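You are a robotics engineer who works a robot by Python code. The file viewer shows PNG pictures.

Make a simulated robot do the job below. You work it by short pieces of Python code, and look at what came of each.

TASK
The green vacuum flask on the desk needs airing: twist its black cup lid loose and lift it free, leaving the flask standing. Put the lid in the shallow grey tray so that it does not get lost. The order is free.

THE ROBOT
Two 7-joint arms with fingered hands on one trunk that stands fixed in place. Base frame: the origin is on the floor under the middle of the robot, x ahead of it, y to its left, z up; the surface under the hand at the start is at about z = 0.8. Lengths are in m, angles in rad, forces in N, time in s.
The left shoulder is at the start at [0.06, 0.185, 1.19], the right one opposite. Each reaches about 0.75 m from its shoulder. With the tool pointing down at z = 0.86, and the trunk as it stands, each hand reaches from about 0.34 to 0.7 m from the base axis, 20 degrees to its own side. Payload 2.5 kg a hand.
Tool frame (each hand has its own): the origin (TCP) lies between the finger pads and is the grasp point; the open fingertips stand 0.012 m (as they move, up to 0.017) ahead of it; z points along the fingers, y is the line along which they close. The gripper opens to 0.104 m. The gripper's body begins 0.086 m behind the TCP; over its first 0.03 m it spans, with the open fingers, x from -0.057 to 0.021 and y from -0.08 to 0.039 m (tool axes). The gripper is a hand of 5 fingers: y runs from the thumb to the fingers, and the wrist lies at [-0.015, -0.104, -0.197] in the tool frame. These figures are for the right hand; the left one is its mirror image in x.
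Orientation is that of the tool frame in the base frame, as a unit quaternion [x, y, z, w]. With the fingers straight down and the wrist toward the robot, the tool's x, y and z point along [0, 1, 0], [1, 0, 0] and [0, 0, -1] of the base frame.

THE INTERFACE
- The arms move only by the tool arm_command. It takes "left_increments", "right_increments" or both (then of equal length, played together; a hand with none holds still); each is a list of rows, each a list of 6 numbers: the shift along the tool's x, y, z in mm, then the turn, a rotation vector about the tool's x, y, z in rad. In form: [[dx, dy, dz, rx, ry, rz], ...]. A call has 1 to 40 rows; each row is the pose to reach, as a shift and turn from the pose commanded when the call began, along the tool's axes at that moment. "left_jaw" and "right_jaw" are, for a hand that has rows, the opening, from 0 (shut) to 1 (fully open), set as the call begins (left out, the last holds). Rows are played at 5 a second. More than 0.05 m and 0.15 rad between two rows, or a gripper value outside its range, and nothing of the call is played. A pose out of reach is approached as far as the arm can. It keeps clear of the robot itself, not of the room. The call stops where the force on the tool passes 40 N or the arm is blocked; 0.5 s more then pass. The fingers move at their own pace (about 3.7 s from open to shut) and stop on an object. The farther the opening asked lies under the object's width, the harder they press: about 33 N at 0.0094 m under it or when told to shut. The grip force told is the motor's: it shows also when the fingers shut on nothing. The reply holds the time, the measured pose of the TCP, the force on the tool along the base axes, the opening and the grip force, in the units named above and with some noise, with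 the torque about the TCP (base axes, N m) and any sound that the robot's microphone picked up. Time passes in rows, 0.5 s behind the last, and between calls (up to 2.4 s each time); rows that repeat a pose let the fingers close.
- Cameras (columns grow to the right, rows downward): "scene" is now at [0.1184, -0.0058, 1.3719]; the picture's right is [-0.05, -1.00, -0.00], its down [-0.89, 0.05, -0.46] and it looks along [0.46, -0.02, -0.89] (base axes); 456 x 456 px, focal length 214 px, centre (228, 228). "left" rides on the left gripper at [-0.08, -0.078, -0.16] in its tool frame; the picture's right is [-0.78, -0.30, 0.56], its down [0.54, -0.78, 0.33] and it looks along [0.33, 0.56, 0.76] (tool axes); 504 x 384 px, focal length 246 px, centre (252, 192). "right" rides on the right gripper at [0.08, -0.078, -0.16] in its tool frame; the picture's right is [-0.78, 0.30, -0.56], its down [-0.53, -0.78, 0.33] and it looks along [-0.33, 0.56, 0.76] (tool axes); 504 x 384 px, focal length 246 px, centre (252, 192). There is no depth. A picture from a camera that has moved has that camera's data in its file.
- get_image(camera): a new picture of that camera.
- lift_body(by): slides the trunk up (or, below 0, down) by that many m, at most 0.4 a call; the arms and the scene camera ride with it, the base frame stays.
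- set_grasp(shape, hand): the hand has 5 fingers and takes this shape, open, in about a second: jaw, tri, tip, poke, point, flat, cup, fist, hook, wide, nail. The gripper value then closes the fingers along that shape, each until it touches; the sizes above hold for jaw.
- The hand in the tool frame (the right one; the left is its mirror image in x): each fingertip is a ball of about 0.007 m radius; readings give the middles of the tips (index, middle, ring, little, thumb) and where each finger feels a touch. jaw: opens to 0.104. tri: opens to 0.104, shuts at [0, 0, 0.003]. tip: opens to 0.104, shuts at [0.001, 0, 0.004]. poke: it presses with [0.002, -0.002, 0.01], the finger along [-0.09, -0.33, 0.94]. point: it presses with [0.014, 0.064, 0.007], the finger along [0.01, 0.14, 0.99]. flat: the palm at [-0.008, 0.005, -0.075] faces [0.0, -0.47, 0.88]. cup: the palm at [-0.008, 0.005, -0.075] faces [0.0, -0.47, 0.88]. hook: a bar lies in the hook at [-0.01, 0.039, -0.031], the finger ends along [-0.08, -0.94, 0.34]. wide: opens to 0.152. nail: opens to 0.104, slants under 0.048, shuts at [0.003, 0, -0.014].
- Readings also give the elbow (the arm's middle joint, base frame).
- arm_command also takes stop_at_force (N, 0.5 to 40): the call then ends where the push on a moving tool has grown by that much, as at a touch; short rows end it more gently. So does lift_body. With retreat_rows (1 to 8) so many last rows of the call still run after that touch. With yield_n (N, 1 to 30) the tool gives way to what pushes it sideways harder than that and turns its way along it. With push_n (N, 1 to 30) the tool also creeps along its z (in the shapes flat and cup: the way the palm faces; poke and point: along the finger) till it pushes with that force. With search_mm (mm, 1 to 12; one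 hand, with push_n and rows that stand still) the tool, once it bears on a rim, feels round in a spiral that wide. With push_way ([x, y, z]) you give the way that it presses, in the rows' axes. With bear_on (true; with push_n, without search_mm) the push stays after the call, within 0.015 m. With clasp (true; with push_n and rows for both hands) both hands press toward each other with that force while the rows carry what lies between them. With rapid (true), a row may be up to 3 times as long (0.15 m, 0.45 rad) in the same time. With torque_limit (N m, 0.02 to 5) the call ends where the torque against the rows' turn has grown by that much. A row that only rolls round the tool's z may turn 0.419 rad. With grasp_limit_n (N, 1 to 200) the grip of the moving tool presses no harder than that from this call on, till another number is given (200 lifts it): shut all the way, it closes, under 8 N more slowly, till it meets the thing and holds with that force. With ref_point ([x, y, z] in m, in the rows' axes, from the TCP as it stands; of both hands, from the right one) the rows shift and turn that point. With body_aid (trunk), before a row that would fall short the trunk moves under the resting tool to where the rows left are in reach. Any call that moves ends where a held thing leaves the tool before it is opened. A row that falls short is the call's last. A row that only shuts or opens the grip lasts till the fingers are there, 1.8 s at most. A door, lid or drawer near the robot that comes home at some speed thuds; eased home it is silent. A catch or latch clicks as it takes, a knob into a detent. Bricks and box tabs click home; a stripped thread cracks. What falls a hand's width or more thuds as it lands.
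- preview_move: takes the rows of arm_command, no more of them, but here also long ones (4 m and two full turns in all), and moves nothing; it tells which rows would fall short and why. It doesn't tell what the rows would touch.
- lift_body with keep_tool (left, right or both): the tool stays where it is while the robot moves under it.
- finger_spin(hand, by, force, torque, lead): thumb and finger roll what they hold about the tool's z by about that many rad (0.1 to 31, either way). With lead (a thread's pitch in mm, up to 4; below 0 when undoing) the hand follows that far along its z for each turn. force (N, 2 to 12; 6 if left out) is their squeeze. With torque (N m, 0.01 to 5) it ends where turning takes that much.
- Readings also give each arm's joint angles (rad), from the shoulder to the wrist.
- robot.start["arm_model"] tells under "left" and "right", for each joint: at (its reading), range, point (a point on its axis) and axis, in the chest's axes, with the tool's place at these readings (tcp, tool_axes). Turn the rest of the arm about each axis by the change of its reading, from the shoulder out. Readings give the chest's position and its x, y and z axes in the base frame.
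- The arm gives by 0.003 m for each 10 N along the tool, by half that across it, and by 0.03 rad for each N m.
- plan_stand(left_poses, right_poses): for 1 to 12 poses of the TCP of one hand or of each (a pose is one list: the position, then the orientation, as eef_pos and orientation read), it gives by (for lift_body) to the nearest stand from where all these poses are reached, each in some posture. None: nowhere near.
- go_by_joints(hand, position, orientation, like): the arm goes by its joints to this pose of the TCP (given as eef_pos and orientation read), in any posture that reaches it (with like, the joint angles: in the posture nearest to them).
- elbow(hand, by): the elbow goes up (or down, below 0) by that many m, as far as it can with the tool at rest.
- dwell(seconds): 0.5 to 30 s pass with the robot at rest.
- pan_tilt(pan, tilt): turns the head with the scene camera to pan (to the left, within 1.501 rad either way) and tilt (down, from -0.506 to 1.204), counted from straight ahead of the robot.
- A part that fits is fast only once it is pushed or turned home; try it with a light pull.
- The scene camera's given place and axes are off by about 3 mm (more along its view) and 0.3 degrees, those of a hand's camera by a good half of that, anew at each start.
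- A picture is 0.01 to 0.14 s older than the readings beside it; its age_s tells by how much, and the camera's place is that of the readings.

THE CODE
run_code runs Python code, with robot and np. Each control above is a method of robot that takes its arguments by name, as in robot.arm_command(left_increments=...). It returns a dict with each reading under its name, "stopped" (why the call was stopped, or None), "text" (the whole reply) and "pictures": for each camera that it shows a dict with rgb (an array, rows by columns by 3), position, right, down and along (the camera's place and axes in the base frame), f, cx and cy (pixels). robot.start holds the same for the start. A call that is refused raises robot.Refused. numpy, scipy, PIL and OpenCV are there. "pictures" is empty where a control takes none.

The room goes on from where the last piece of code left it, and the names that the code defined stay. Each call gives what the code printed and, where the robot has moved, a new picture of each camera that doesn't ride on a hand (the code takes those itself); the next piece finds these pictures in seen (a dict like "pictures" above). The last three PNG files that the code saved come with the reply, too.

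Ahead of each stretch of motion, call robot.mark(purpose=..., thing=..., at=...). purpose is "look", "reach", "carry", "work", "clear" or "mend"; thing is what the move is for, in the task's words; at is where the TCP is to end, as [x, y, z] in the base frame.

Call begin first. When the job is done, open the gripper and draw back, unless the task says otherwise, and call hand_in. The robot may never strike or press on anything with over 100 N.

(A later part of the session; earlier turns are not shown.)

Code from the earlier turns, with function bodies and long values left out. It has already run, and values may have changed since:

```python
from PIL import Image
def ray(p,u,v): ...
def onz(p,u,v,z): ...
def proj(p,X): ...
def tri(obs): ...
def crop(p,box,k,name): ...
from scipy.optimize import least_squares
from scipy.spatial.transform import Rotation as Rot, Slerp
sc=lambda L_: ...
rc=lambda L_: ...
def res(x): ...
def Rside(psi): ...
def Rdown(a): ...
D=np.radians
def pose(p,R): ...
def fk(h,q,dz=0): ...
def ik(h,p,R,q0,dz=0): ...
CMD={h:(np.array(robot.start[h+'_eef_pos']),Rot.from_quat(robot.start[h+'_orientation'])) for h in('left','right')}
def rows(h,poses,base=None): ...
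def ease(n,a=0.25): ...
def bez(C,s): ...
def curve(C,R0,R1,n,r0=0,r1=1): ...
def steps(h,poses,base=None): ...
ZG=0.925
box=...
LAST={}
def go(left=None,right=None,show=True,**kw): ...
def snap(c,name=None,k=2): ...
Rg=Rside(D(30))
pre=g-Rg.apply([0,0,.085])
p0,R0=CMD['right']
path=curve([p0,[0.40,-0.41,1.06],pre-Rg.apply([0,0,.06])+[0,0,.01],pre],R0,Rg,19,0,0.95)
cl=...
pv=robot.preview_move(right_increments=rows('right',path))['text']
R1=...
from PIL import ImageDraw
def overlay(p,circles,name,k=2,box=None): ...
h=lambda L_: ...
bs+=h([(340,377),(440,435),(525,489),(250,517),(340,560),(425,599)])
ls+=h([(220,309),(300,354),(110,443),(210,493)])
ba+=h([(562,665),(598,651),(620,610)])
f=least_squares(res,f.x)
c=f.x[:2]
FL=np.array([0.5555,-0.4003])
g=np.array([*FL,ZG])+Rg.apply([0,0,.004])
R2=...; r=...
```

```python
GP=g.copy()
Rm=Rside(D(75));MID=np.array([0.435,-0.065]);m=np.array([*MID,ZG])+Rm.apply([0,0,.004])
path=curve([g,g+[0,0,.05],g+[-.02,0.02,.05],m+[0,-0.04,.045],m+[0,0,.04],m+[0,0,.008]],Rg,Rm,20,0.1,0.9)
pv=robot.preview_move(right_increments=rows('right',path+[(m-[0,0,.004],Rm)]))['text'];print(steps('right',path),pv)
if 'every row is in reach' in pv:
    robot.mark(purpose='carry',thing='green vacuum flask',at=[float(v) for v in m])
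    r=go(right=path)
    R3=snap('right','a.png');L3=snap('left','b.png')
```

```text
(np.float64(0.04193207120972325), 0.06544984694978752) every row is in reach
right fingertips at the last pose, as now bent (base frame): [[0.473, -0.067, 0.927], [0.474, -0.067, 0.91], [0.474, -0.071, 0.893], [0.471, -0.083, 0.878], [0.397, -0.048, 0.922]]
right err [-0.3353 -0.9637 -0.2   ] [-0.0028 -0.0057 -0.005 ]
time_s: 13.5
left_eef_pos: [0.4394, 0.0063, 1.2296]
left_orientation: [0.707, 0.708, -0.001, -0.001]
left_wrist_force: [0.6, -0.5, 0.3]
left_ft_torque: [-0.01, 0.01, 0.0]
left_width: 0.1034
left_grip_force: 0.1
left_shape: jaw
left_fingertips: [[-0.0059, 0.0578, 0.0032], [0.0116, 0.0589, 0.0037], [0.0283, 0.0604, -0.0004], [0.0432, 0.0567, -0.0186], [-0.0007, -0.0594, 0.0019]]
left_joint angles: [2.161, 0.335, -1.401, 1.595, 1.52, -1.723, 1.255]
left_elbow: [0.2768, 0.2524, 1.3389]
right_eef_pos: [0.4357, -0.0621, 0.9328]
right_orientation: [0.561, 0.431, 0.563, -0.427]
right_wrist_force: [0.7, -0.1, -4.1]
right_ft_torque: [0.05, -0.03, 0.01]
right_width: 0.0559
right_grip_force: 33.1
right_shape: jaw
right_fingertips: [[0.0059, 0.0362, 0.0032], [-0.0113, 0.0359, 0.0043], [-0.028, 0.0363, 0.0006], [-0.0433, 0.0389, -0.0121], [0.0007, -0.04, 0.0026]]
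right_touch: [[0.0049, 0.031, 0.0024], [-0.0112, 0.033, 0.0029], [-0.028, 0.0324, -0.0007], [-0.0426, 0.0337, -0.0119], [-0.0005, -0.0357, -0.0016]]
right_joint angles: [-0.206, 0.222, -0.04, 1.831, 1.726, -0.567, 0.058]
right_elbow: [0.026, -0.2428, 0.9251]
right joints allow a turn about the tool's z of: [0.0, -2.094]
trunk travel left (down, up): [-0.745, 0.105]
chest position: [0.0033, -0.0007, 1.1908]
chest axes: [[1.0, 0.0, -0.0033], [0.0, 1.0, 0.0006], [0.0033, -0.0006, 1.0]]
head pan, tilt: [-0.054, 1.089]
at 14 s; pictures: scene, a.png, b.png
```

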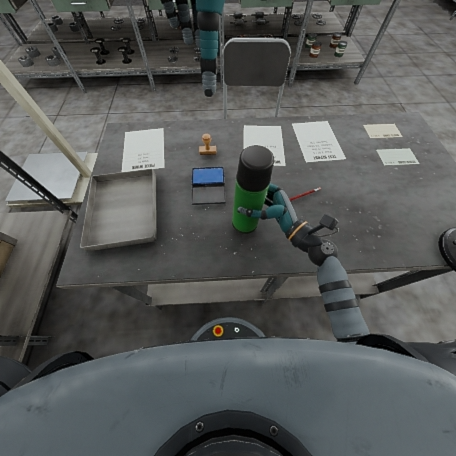

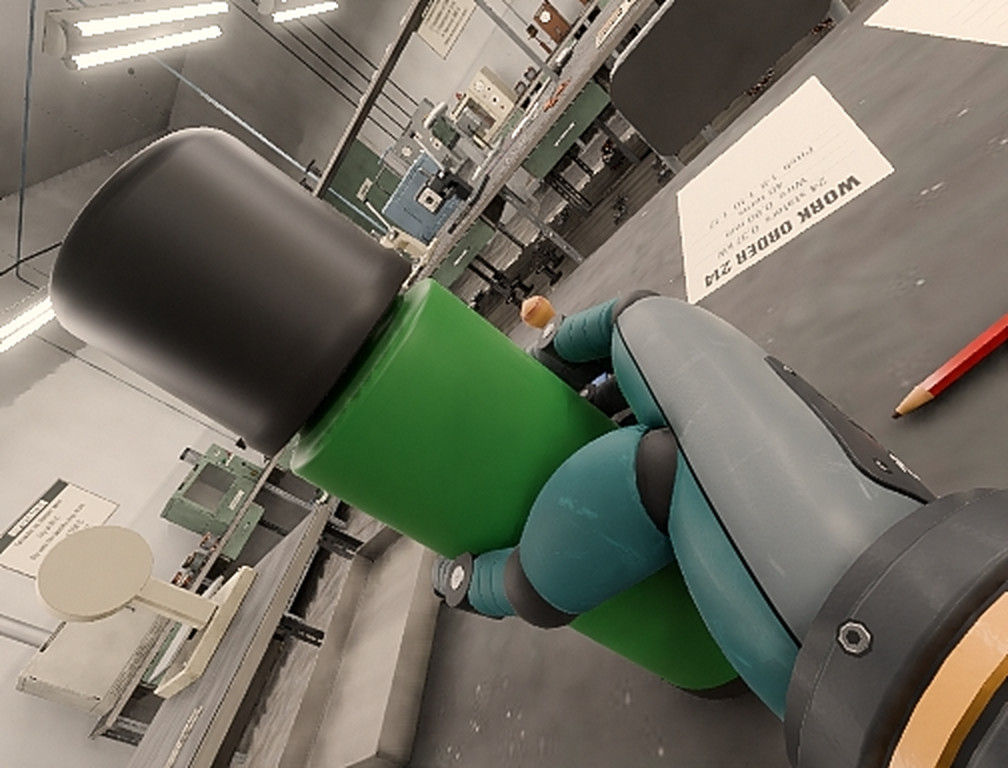

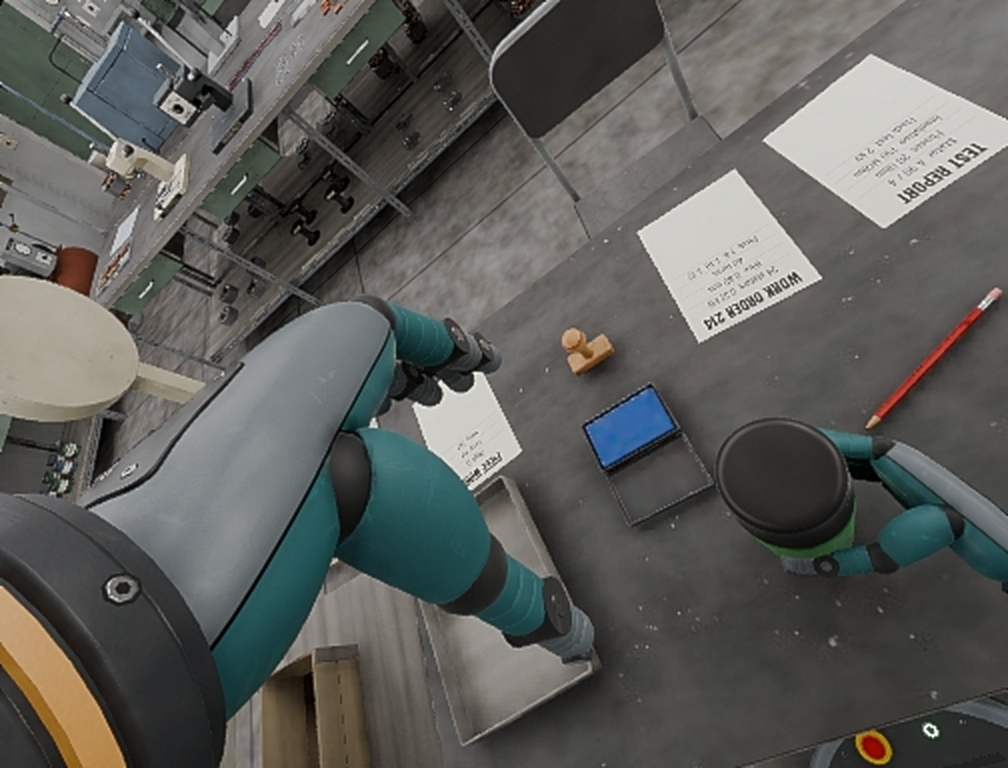

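```python
S3=snap('scene')
def silres(o,c,ax,r):
    a,d=ray(*o);n=np.cross(d,ax);n/=np.linalg.norm(n);return abs((c-a)@n)-r
def cirres(o,c,ax,r):
    a,d=ray(*o);X=a+d*((c-a)@ax)/(d@ax);return np.linalg.norm(X-c)-r
crop(S3,(215,135,305,245),9,'a.png');crop(L3,(345,195,445,295),9,'b.png')
A=Image.blend(Image.fromarray(R2['rgb']),Image.fromarray(R3['rgb']),.5).crop((10,50,390,360));A.resize((A.width*3,A.height*3),Image.BICUBIC).save('c.png')
```

```text
at 14 s; pictures: a.png, b.png, c.png
```

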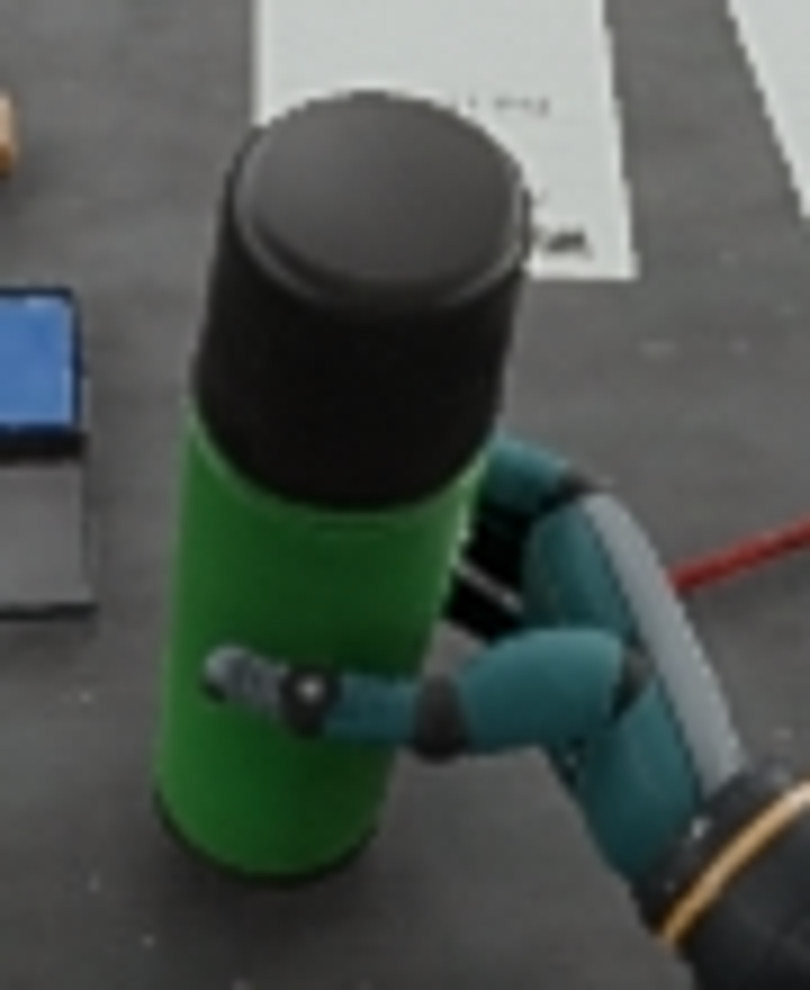

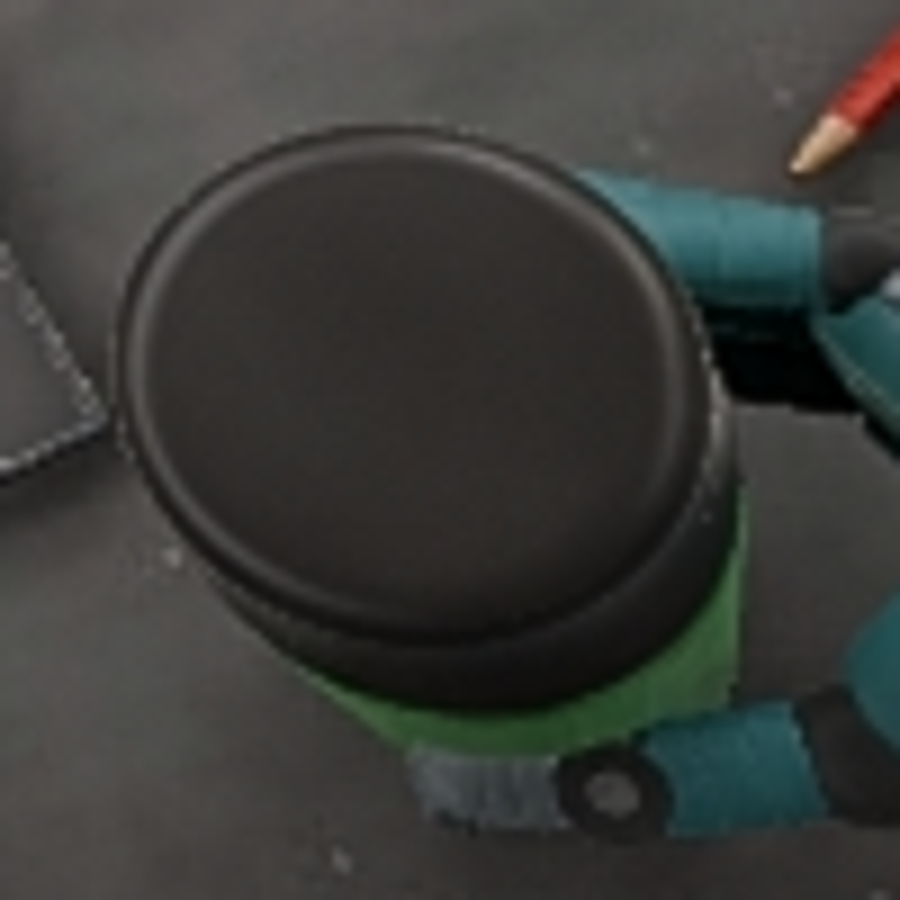

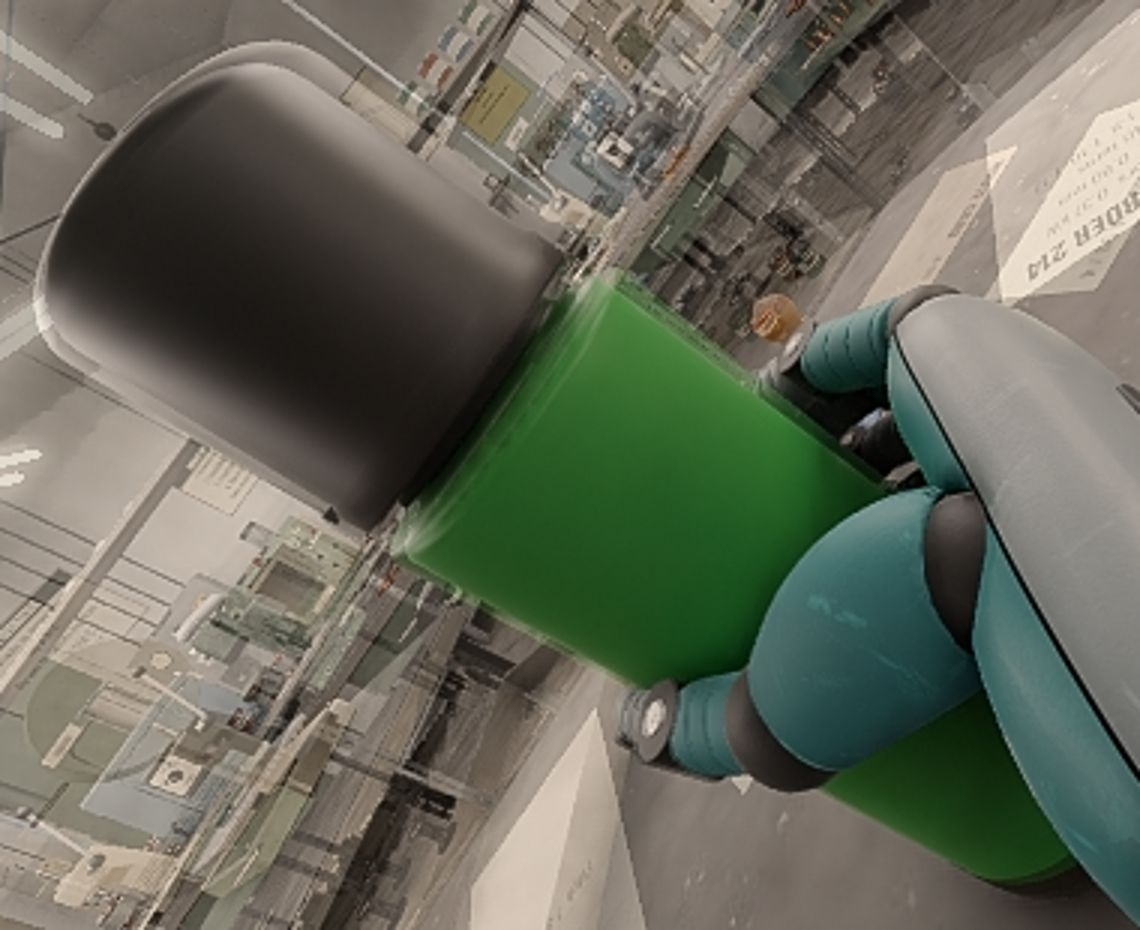

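```python
s3=lambda L_:[(S3,215+u/9-1.8,135+v/9-1.4) for u,v in L_]
l3=lambda L_:[(L3,345+u/9,195+v/9) for u,v in L_]
r3=lambda L_:[(R3,u/2,v/2) for u,v in L_]
topO=l3([(113,370),(150,250),(260,148),(380,123),(500,140),(620,215),(700,345),(680,510),(570,610),(430,643),(290,615),(170,520)])
lidb=l3([(300,665),(400,703),(500,712),(620,680),(700,610),(738,510)])+s3([(195,390),(230,460),(290,500),(360,510),(430,497),(485,445)])
bodyS=s3([(185,440),(172,600),(158,770),(487,470),(445,610),(385,790)])+r3([(440,287),(520,345),(600,412),(305,478),(380,520),(440,553),(580,632),(660,680)])
baseC=s3([(157,810),(200,862),(270,888),(340,870),(375,830)])+r3([(720,698)])
def res2(x):
    ax=np.array([x[3],x[4],1]);ax/=np.linalg.norm(ax);b=x[:3]
    return [silres(o,b,ax,x[5]) for o in bodyS]+[cirres(o,b,ax,x[5]) for o in baseC]+[cirres(o,b+ax*.201,ax,x[6]) for o in lidb]+[cirres(o,b+ax*.259,ax,x[7]) for o in topO]
f2=least_squares(res2,[.435,-.065,.808,0,0,.038,.037,.035]);print(f2.x,np.std(f2.fun))
print('top',f2.x[:3]+.26*np.array([f2.x[3],f2.x[4],1]))
```

```text
[ 0.4334 -0.0671  0.8038  0.0036 -0.0305  0.0381  0.0375  0.0339] 0.0006412862261103803
top [ 0.4344 -0.0751  1.0638]
at 14 s; pictures: none, as the robot has not moved
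```

```python
Rm2=Rot.from_rotvec([-0.027,-0.004,0])*Rm
p0=CMD['right'][0]
sl=Slerp([0,1],Rot.concatenate([Rm,Rm2]))
path=[(p0-[0,0,d],sl(min(1,(i+1)/3))) for i,d in enumerate([.001,.0025,.004,.0055,.007,.008,.009,.010,.011])]
robot.mark(purpose='carry',thing='green vacuum flask',at=[float(v) for v in m])
r=go(right=path,stop_at_force=6)
L4=snap('left');R4=snap('right','b.png');crop(L4,(345,195,445,295),9,'a.png')
```

```text
right err [1.0647 0.4363 5.1   ] [-0.0015  0.0017 -0.0031]
time_s: 15.9
left_eef_pos: [0.4394, 0.0066, 1.2294]
left_orientation: [0.706, 0.708, -0.002, -0.001]
left_wrist_force: [-0.2, -0.5, -0.2]
left_ft_torque: [0.01, 0.02, -0.03]
left_width: 0.1034
left_grip_force: 0.1
left_shape: jaw
left_fingertips: [[-0.0059, 0.0578, 0.0032], [0.0116, 0.0589, 0.0037], [0.0283, 0.0604, -0.0004], [0.0432, 0.0567, -0.0186], [-0.0007, -0.0594, 0.0019]]
left_joint angles: [2.159, 0.335, -1.403, 1.593, 1.52, -1.723, 1.253]
left_elbow: [0.2721, 0.2564, 1.338]
right_eef_pos: [0.4371, -0.0607, 0.9271]
right_orientation: [0.567, 0.438, 0.556, -0.421]
right_wrist_force: [-0.8, 0.0, -1.9]
right_ft_torque: [0.01, -0.05, -0.01]
right_width: 0.0554
right_grip_force: 32.7
right_shape: jaw
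right_fingertips: [[0.0069, 0.0364, 0.0049], [-0.0113, 0.0359, 0.0043], [-0.0278, 0.0378, 0.0003], [-0.0416, 0.0386, -0.0115], [0.0011, -0.0404, 0.0034]]
right_touch: [[0.0061, 0.0323, 0.0028], [-0.0118, 0.0317, 0.0033], [-0.0282, 0.0328, -0.0015], [-0.042, 0.0349, -0.0124], [0.0002, -0.0363, -0.0018]]
right_joint angles: [-0.204, 0.225, -0.047, 1.82, 1.709, -0.562, 0.054]
right_elbow: [0.0233, -0.2465, 0.9275]
right joints allow a turn about the tool's z of: [0.0, -2.094]
trunk travel left (down, up): [-0.746, 0.104]
chest position: [0.0028, -0.0005, 1.1908]
chest axes: [[1.0, 0.0, -0.0029], [0.0, 1.0, 0.0004], [0.0029, -0.0004, 1.0]]
head pan, tilt: [-0.054, 1.089]
stopped in row 9 (right hand): the force on the tool changed by as much as was asked; the commanded pose now lies on the row's line, as far along as the tool got
at 16 s; pictures: scene, b.png, a.png
```

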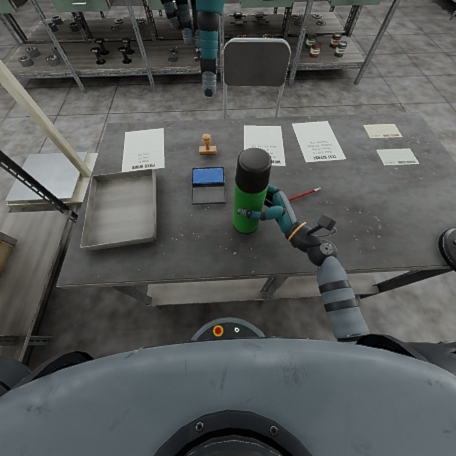

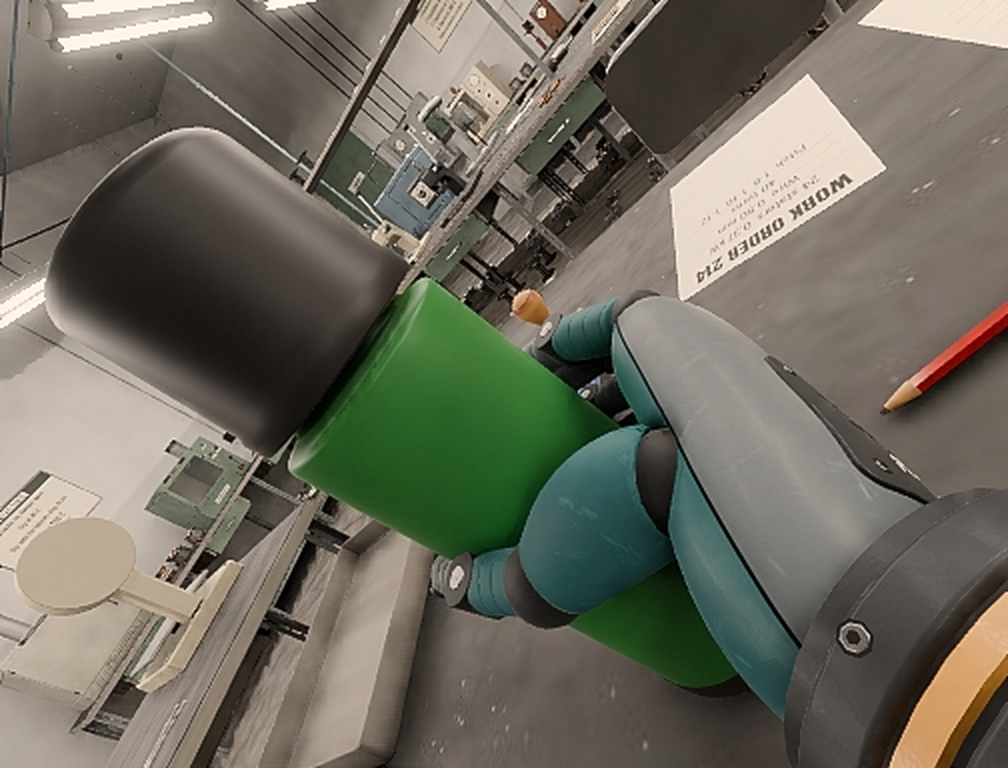

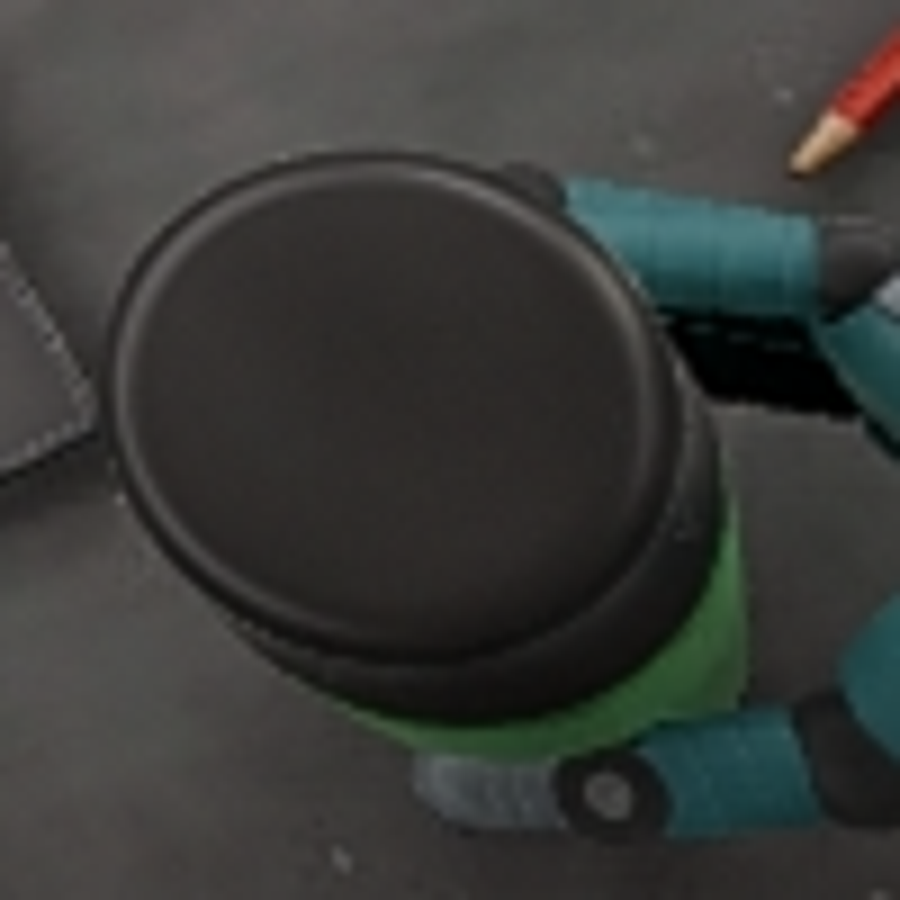

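```python
def fitc(obs,z):
    X=np.array([onz(*o,z)[:2] for o in obs]);s=least_squares(lambda x:np.linalg.norm(X-x[:2],axis=1)-x[2],[*X.mean(0),.03]);return s.x
print(fitc([(L4,345+u/9,195+v/9) for u,v in [(98,390),(140,265),(250,172),(370,148),(490,168),(600,240),(672,370),(655,525),(550,630),(415,665),(275,635),(150,535)]],1.059))
LID=np.array([0.4345,-0.0690])
for a0 in(-150,-135,-120):
    path=[(np.array([*LID,1.11]),Rdown(D(a0/2))),(np.array([*LID,1.10]),Rdown(D(a0)))]+[(np.array([*LID,1.038]),Rdown(D(a))) for a in range(a0,91,15)]
    print(a0,robot.preview_move(left_increments=rows('left',path))['text'])
```

```text
[ 0.4338 -0.0707  0.0338]
-150 left hand would fall short: row 19 (row 19: the arm would meet the robot's body; short by 0.0 m and 0.262 rad; no clear posture reaches the last pose from here; it does with the tool turned by [-0.262, 0.0, 0.0] rad about the base axes; with body_aid the robot looks for a place from which the rows are in reach)
left fingertips at the last pose, as now bent (base frame): [[0.44, -0.01, 1.035], [0.423, -0.009, 1.034], [0.406, -0.008, 1.038], [0.391, -0.011, 1.057], [0.434, -0.127, 1.036]]
-135 left hand would fall short: row 18 (row 18: the arm would meet the robot's body; short by 0.0 m and 0.262 rad; no clear posture reaches the last pose from here; it does with the tool turned by [-0.262, 0.0, 0.0] rad about the base axes; with body_aid the robot looks for a place from which the rows are in reach)
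left fingertips at the last pose, as now bent (base frame): [[0.44, -0.01, 1.035], [0.423, -0.009, 1.034], [0.406, -0.008, 1.038], [0.391, -0.011, 1.057], [0.434, -0.127, 1.036]]
-120 left hand would fall short: row 17 (row 17: the arm would meet the robot's body; short by 0.0 m and 0.262 rad; no clear posture reaches the last pose from here; it does with the tool turned by [-0.262, 0.0, 0.0] rad about the base axes; with body_aid the robot looks for a place from which the rows are in reach)
left fingertips at the last pose, as now bent (base frame): [[0.44, -0.01, 1.035], [0.423, -0.009, 1.034], [0.406, -0.008, 1.038], [0.391, -0.011, 1.057], [0.434, -0.127, 1.036]]
at 16 s; pictures: scene
```

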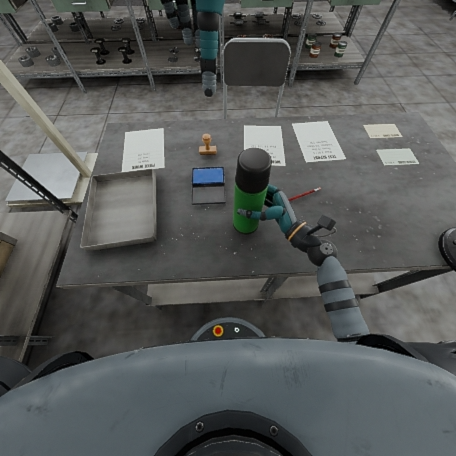

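```python
LID=np.array([0.4342,-0.0697]);ZL=1.038
robot.mark(purpose='reach',thing='black cup lid',at=[*map(float,LID),ZL])
r=robot.set_grasp(shape='tri',hand='left');print(r['left_fingertips'],r['left_width'])
OFF=np.array([0.001,0,0])
def lidpose(a,z,c=None):
    c=LID if c is None else c
    R=Rdown(D(a));return (np.array([*c,z])-R.apply(OFF),R)
A0=-140
p0,R0=CMD['left'];p1,R1_=lidpose(A0,1.095)
path=curve([p0,p1+[0,0,.07],p1],R0,R1_,23)
pv=robot.preview_move(left_increments=rows('left',path+[lidpose(A0,ZL)]))['text'];print(steps('left',path),pv)
if 'every row is in reach' in pv:
    r=go(left=path,left_jaw=1.0)
    L5=snap('left','a.png');R5=snap('right','b.png')
```

```text
[[-0.0089, 0.0578, 0.0026], [0.0087, 0.059, 0.0037], [0.0262, -0.0072, -0.0503], [0.0365, -0.0089, -0.0568], [-0.0007, -0.0594, 0.0019]] 0.102
(np.float64(0.010298067829973176), 0.14181394377822995) every row is in reach
left fingertips at the last pose, as now bent (base frame): [[0.383, -0.099, 1.035], [0.394, -0.113, 1.034], [0.455, -0.084, 1.089], [0.464, -0.091, 1.094], [0.478, -0.03, 1.036]]
left err [-0.3572  0.634  -1.2   ] [ 0.0018 -0.0008  0.0009]
time_s: 22.6
left_eef_pos: [0.4332, -0.0683, 1.0938]
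left_orientation: [0.906, -0.422, 0.0, -0.001]
left_wrist_force: [-0.1, -0.2, 0.3]
left_ft_torque: [0.0, 0.01, 0.0]
left_width: 0.102
left_grip_force: 0.1
left_shape: tri
left_fingertips: [[-0.0089, 0.0578, 0.0026], [0.0087, 0.059, 0.0037], [0.025, -0.0072, -0.0554], [0.036, -0.0078, -0.061], [0.0006, -0.0598, 0.0015]]
left_joint angles: [1.702, -0.08, -1.311, 0.675, 2.122, -1.841, -1.504]
left_elbow: [0.3263, 0.1434, 1.2312]
right_eef_pos: [0.4371, -0.061, 0.9271]
right_orientation: [0.567, 0.437, 0.557, -0.421]
right_wrist_force: [0.0, 0.5, -2.2]
right_ft_torque: [0.02, -0.07, -0.01]
right_width: 0.055
right_grip_force: 32.8
right_shape: jaw
right_fingertips: [[0.0059, 0.036, 0.0042], [-0.0113, 0.0359, 0.0043], [-0.0275, 0.0386, 0.0001], [-0.0416, 0.0386, -0.0115], [0.0008, -0.0408, 0.0029]]
right_touch: [[0.0058, 0.032, 0.003], [-0.0105, 0.0318, 0.0031], [-0.0276, 0.0333, -0.0014], [-0.0418, 0.0355, -0.0115], [0.0003, -0.0364, -0.0023]]
right_joint angles: [-0.206, 0.223, -0.045, 1.822, 1.712, -0.564, 0.049]
right_elbow: [0.0233, -0.2465, 0.9275]
left joints allow a turn about the tool's z of: [0.175, -3.491]
trunk travel left (down, up): [-0.746, 0.104]
chest position: [0.0036, -0.0009, 1.1908]
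chest axes: [[1.0, 0.0, -0.0035], [0.0, 1.0, 0.0008], [0.0035, -0.0008, 1.0]]
head pan, tilt: [-0.054, 1.089]
at 23 s; pictures: scene, a.png, b.png
```

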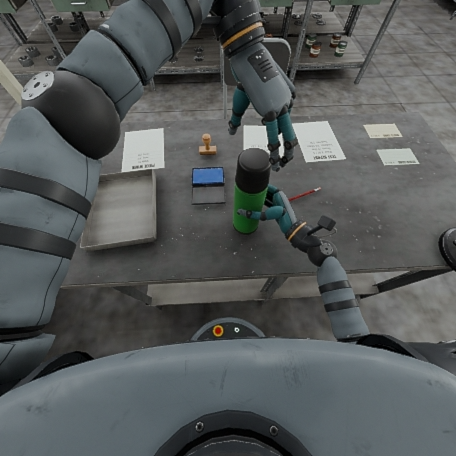

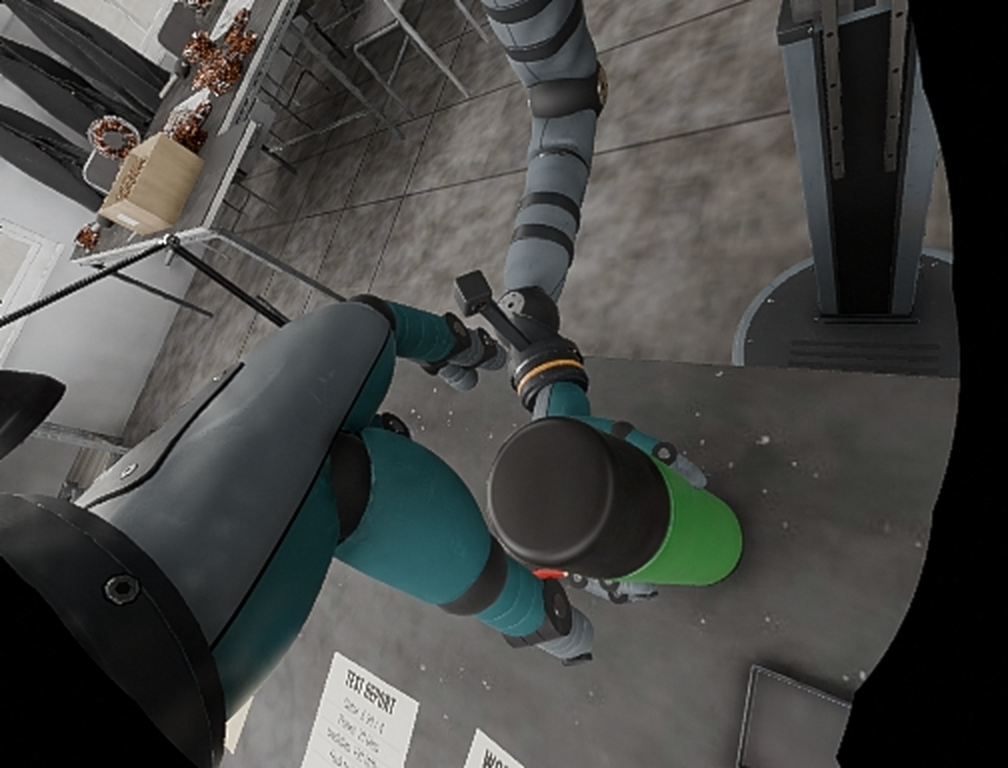

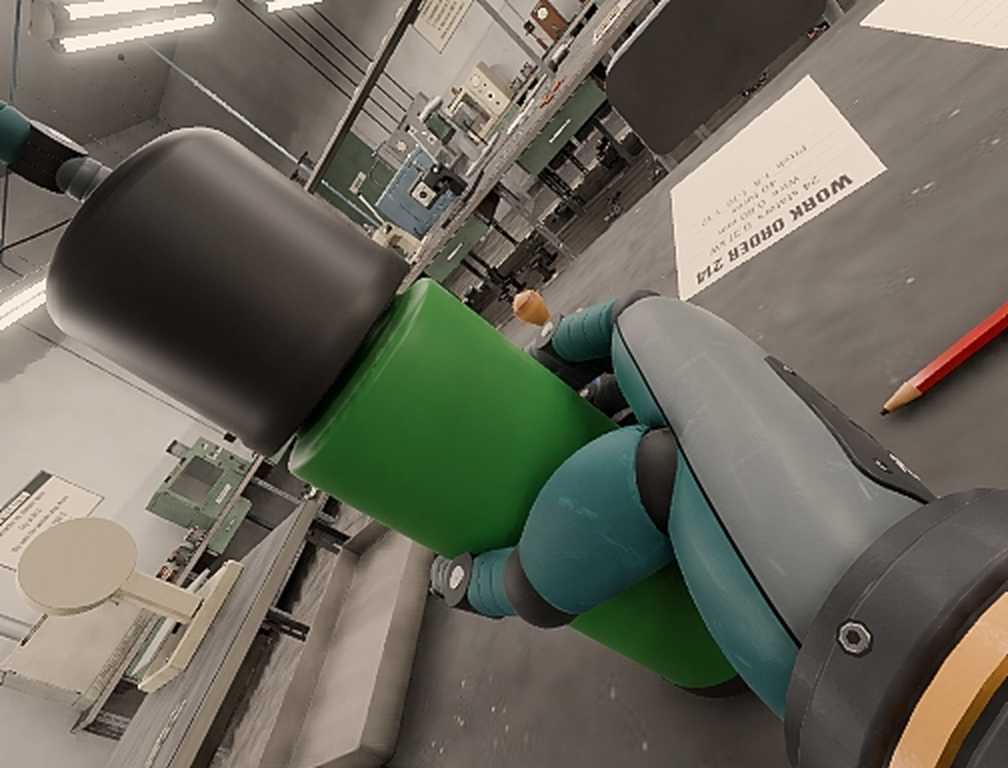

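```python
overlay(L5,[(LID,.0338,1.059),(LID,.0375,1.001),(LID,.038,.801)],'a.png',7,(235,195,380,305))
```

```text
at 23 s; pictures: a.png
```

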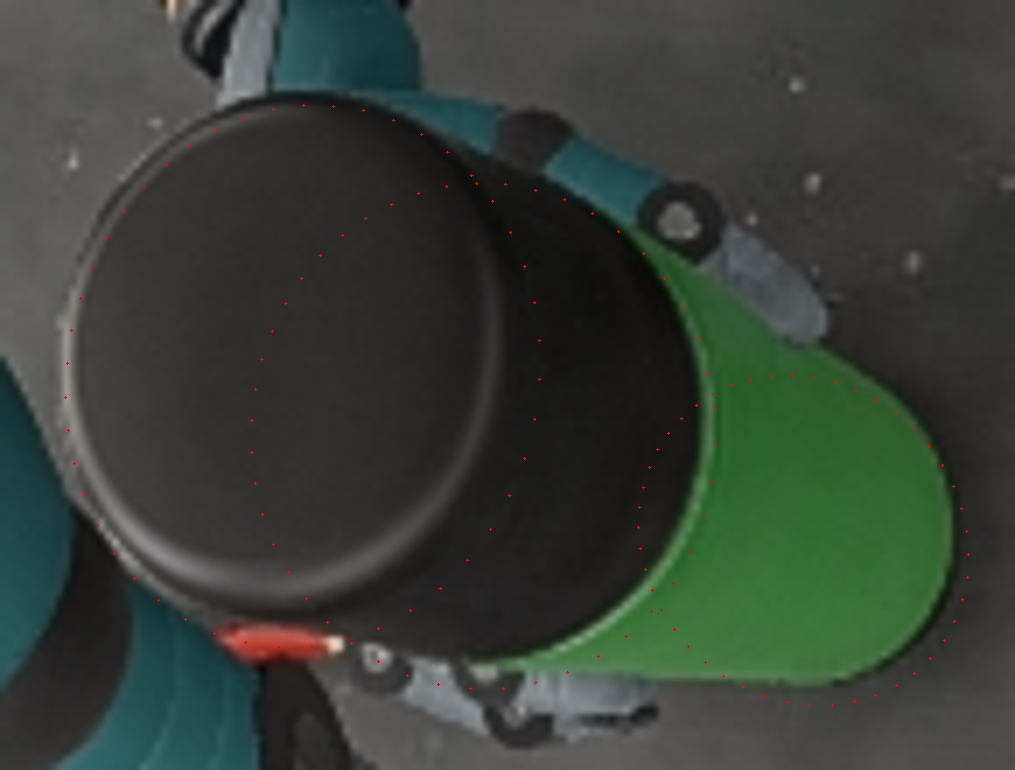

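```python
t4=[(L4,345+u/9,195+v/9) for u,v in [(98,390),(140,265),(250,172),(370,148),(490,168),(600,240),(672,370),(655,525),(550,630),(415,665),(275,635),(150,535)]]
b4=[(L4,345+u/9,195+v/9) for u,v in [(340,702),(460,727),(580,705),(680,625),(722,520)]]
l5=lambda L_:[(L5,235+u/7,195+v/7) for u,v in L_]
t5=l5([(60,370),(75,265),(130,175),(220,110),(310,91),(70,480),(115,555)])
b5=l5([(630,230),(680,310),(702,410),(685,520),(625,605),(520,655)])
ba5=l5([(900,400),(945,470),(953,560),(910,645),(830,685)])
r5=lambda L_:[(R5,u/2,v/2) for u,v in L_]
bs5=r5([(440,289),(520,347),(600,413),(305,482),(380,522),(440,555),(580,632),(660,679)])+l5([(850,365),(650,678),(750,684)])
ls5=r5([(260,154),(340,211),(110,363),(200,415)])
def res3(x):
    ax=np.array([x[3],x[4],1]);ax/=np.linalg.norm(ax);b=x[:3]
    sh=lambda o:o if o[0] is R5 else (o[0],o[1]+x[8],o[2]+x[9])
    return [silres(sh(o),b,ax,x[5]) for o in bs5]+[silres(o,b,ax,x[10]) for o in ls5]+[cirres(sh(o),b,ax,x[5]) for o in ba5]+[cirres(sh(o),b+ax*.201,ax,x[6]) for o in b4+b5]+[cirres(sh(o),b+ax*x[11],ax,x[7]) for o in t4+t5]+[x[8]*.0005,x[9]*.0005,(b[2]-.8)*.5]
f3=least_squares(res3,[.435,-.069,.8,0,0,.038,.037,.034,0,0,.035,.259]);print(f3.x,np.std(f3.fun));print(f3.x[:2]+.24*f3.x[3:5])
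```

```text
[ 0.4299 -0.0705  0.8001  0.0118 -0.0021  0.0379  0.0372  0.0338  0.9816
  0.5035  0.036   0.2586] 0.00047886455073658347
[ 0.4328 -0.071 ]
at 23 s; pictures: none, as the robot has not moved
```

```python
LID=np.array([0.4332,-0.0707]);ZL=1.041;OFF=np.array([0,-0.001,0])
p1,Rr=lidpose(A0,ZL)
robot.mark(purpose='reach',thing='black cup lid',at=[float(v) for v in p1])
r=go(left=curve([CMD['left'][0],p1+[0,0,.03],p1],Rr,Rr,6),show=False)
print(r['stopped'],r['left_eef_pos'],r['left_wrist_force'],r['right_wrist_force'],r.get('left_touch'))
if not r['stopped'] and np.linalg.norm(r['left_wrist_force'])<3:
    r=go(left=[(p1,Rr)]*2,left_jaw=0.0)
    L6=snap('left','a.png');R6=snap('right','b.png')
```

```text
None [0.4318, -0.0693, 1.0397] [-0.1, -0.2, 0.2] [-0.1, 0.2, -1.8] None
left err [-0.634   2.2428 -0.8   ] [ 0.0028 -0.0035  0.0035]
time_s: 26.4
left_eef_pos: [0.4318, -0.0691, 1.0402]
left_orientation: [0.907, -0.421, 0.001, -0.002]
left_wrist_force: [-0.9, -0.5, 0.2]
left_mean force: [-0.22, 0.03, 0.2]
left_ft_torque: [0.1, -0.05, 0.04]
left_width: 0.0565
left_grip_force: 32.3
left_shape: tri
left_fingertips: [[-0.0086, 0.0385, 0.0035], [0.009, 0.0401, 0.0038], [0.0254, -0.0071, -0.0619], [0.0361, -0.0078, -0.068], [-0.0009, -0.041, 0.0024]]
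left_touch: [[-0.0078, 0.0355, 0.0044], [0.009, 0.0358, 0.0032], -, -, [0.0, -0.0363, 0.0028]]
left_joint angles: [1.642, -0.026, -1.485, 0.792, 2.208, -1.688, -1.545]
left_elbow: [0.3288, 0.1624, 1.2117]
right_eef_pos: [0.4371, -0.0612, 0.9272]
right_orientation: [0.567, 0.437, 0.557, -0.421]
right_wrist_force: [-0.1, 0.5, -1.0]
right_mean force: [0.1, 0.5, -1.54]
right_ft_torque: [0.03, -0.09, -0.05]
right_width: 0.055
right_grip_force: 32.8
right_shape: jaw
right_fingertips: [[0.0059, 0.036, 0.0042], [-0.0113, 0.0359, 0.0043], [-0.0275, 0.0386, 0.0001], [-0.0416, 0.0386, -0.0115], [0.0008, -0.0408, 0.0029]]
right_touch: [[0.0066, 0.032, 0.0033], [-0.0111, 0.0321, 0.0028], [-0.0286, 0.0321, -0.0014], [-0.0425, 0.0352, -0.0111], [0.0004, -0.0354, -0.0033]]
right_joint angles: [-0.208, 0.223, -0.045, 1.822, 1.712, -0.562, 0.049]
right_elbow: [0.0245, -0.2429, 0.9279]
left joints allow a turn about the tool's z of: [0.175, -3.316]
trunk travel left (down, up): [-0.746, 0.104]
chest position: [0.0036, -0.001, 1.191]
chest axes: [[1.0, 0.0, -0.0035], [0.0, 1.0, 0.0009], [0.0035, -0.0009, 1.0]]
head pan, tilt: [-0.054, 1.089]
at 26 s; pictures: scene, a.png, b.png
```

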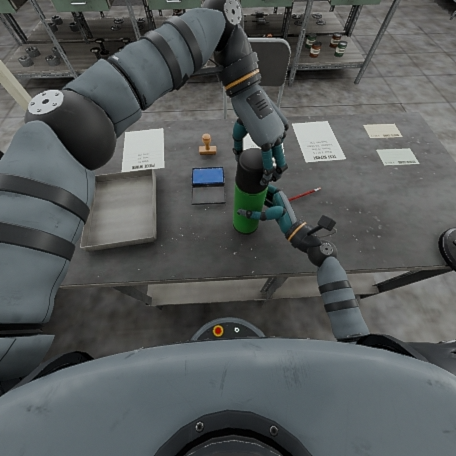

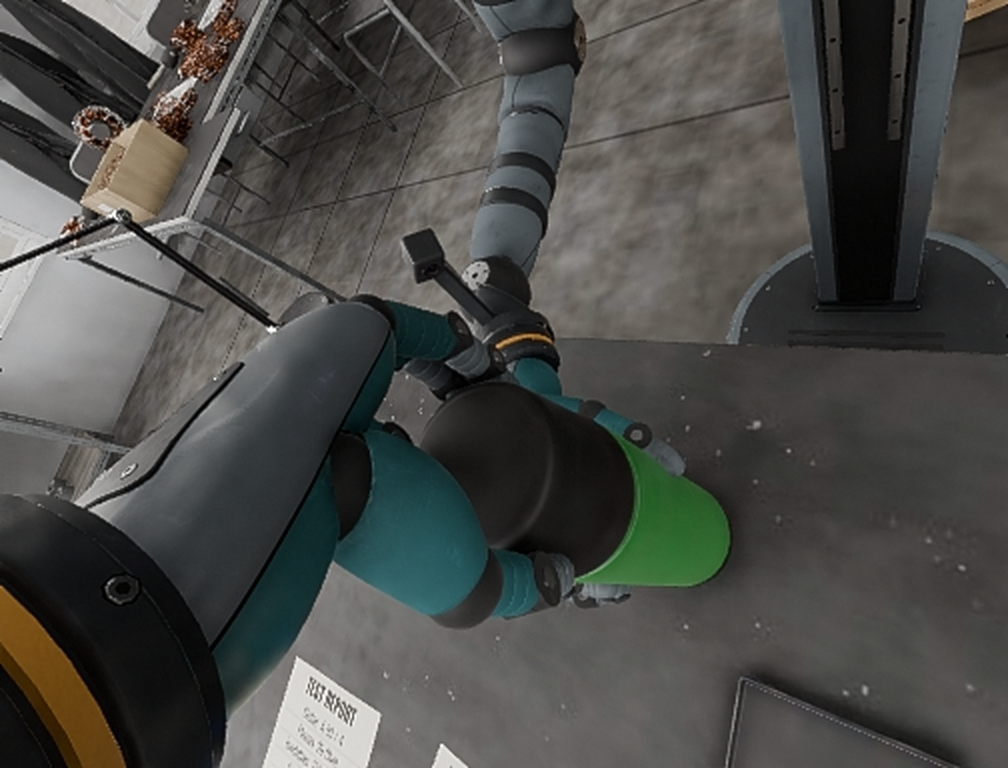

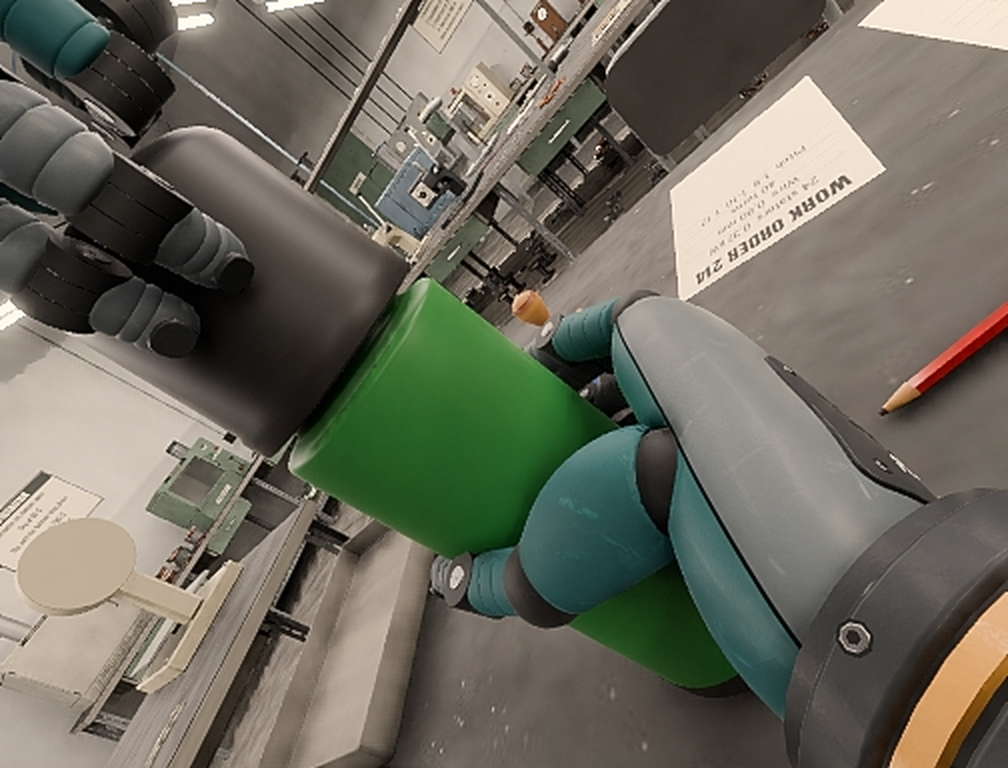

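```python
def brief(r):
    for k in ['stopped','left_eef_pos','left_wrist_force','left_ft_torque','left_width','left_fingertips','left_touch','right_eef_pos','right_orientation','right_wrist_force','right_ft_torque','right_width','right_touch']: print(k,r.get(k))
    print([l for l in r['text'].split('\n') if not l.startswith(('left_','right_','chest','trunk','head'))])
    y=Rot.from_quat(r['left_orientation']).apply([0,1,0]);print('a',np.degrees(np.arctan2(y[1],y[0])))
robot.mark(purpose='work',thing='black cup lid',at=[*map(float,LID),ZL+.002])
path=[lidpose(A0+da,ZL+.003*da/360) for da in (3,7,12,18,24,30,36,40)]
r=go(left=path,show=False,torque_limit=2.5);brief(r)
R7=snap('right','b.png')
```

```text
stopped None
left_eef_pos [0.4282, -0.0736, 1.0416]
left_wrist_force [-2.8, -4.8, -0.1]
left_ft_torque [-0.3, 0.21, -1.37]
left_width 0.0522
left_fingertips [[-0.0125, 0.0372, 0.0033], [0.0059, 0.0418, 0.0041], [0.0254, -0.0049, -0.0662], [0.0375, -0.0064, -0.0712], [0.0096, -0.0391, 0.0023]]
left_touch [[-0.0107, 0.0342, 0.0038], [0.0062, 0.0383, 0.004], None, None, [0.0083, -0.034, 0.0021]]
right_eef_pos [0.4346, -0.0577, 0.9261]
right_orientation [0.558, 0.453, 0.543, -0.435]
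right_wrist_force [2.0, 4.8, -3.1]
right_ft_torque [-0.08, 0.07, 1.42]
right_width 0.0511
right_touch [[0.0079, 0.0361, -0.0239], [-0.0099, 0.0267, 0.0011], [-0.0274, 0.0305, -0.0041], [-0.045, 0.032, -0.034], [0.0004, -0.0379, -0.0198]]
['time_s: 28.5', "left joints allow a turn about the tool's z of: [0.873, -2.618]"]
a -102.62873516997843
at 29 s; pictures: scene, b.png
```

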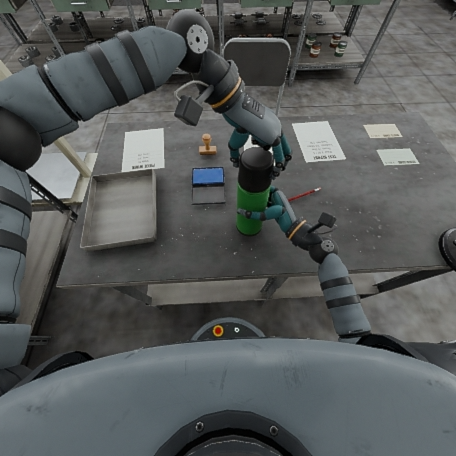

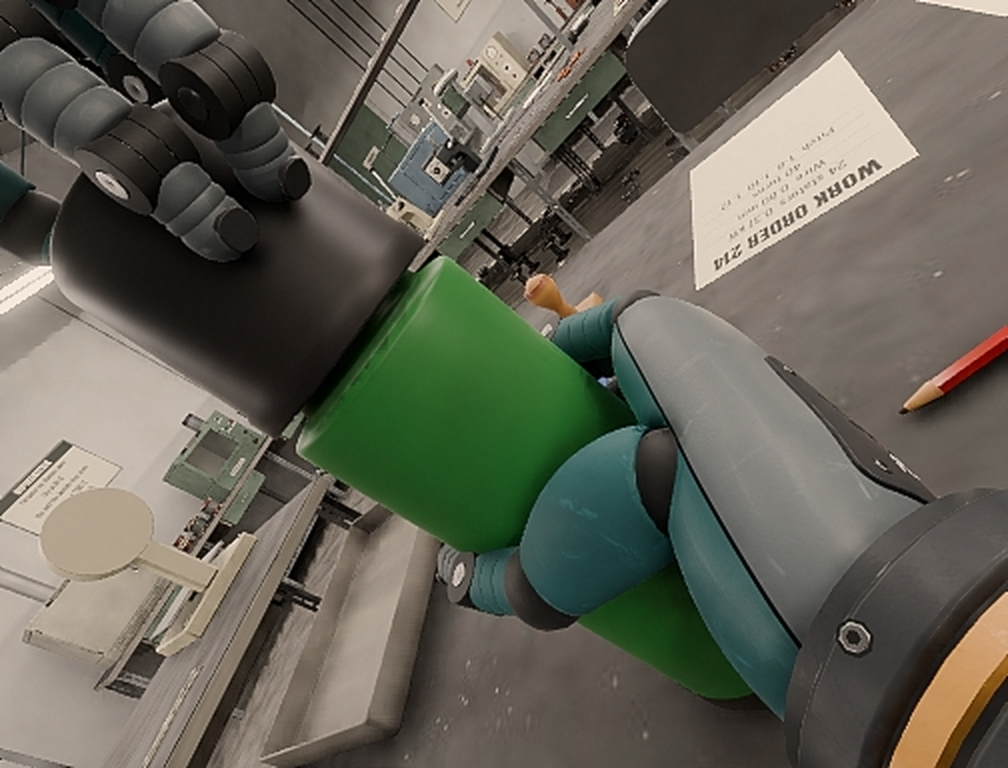

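```python
L7=snap('left');S7=snap('scene')
cs=[(LID,.0338,1.059),(LID,.0375,1.001),(LID-[.003,0],.038,.801)]
overlay(L7,cs,'a.png',5,(180,140,400,330));overlay(R7,cs,'b.png',2);crop(S7,(215,125,305,245),8,'c.png')
```

```text
at 29 s; pictures: a.png, b.png, c.png
```

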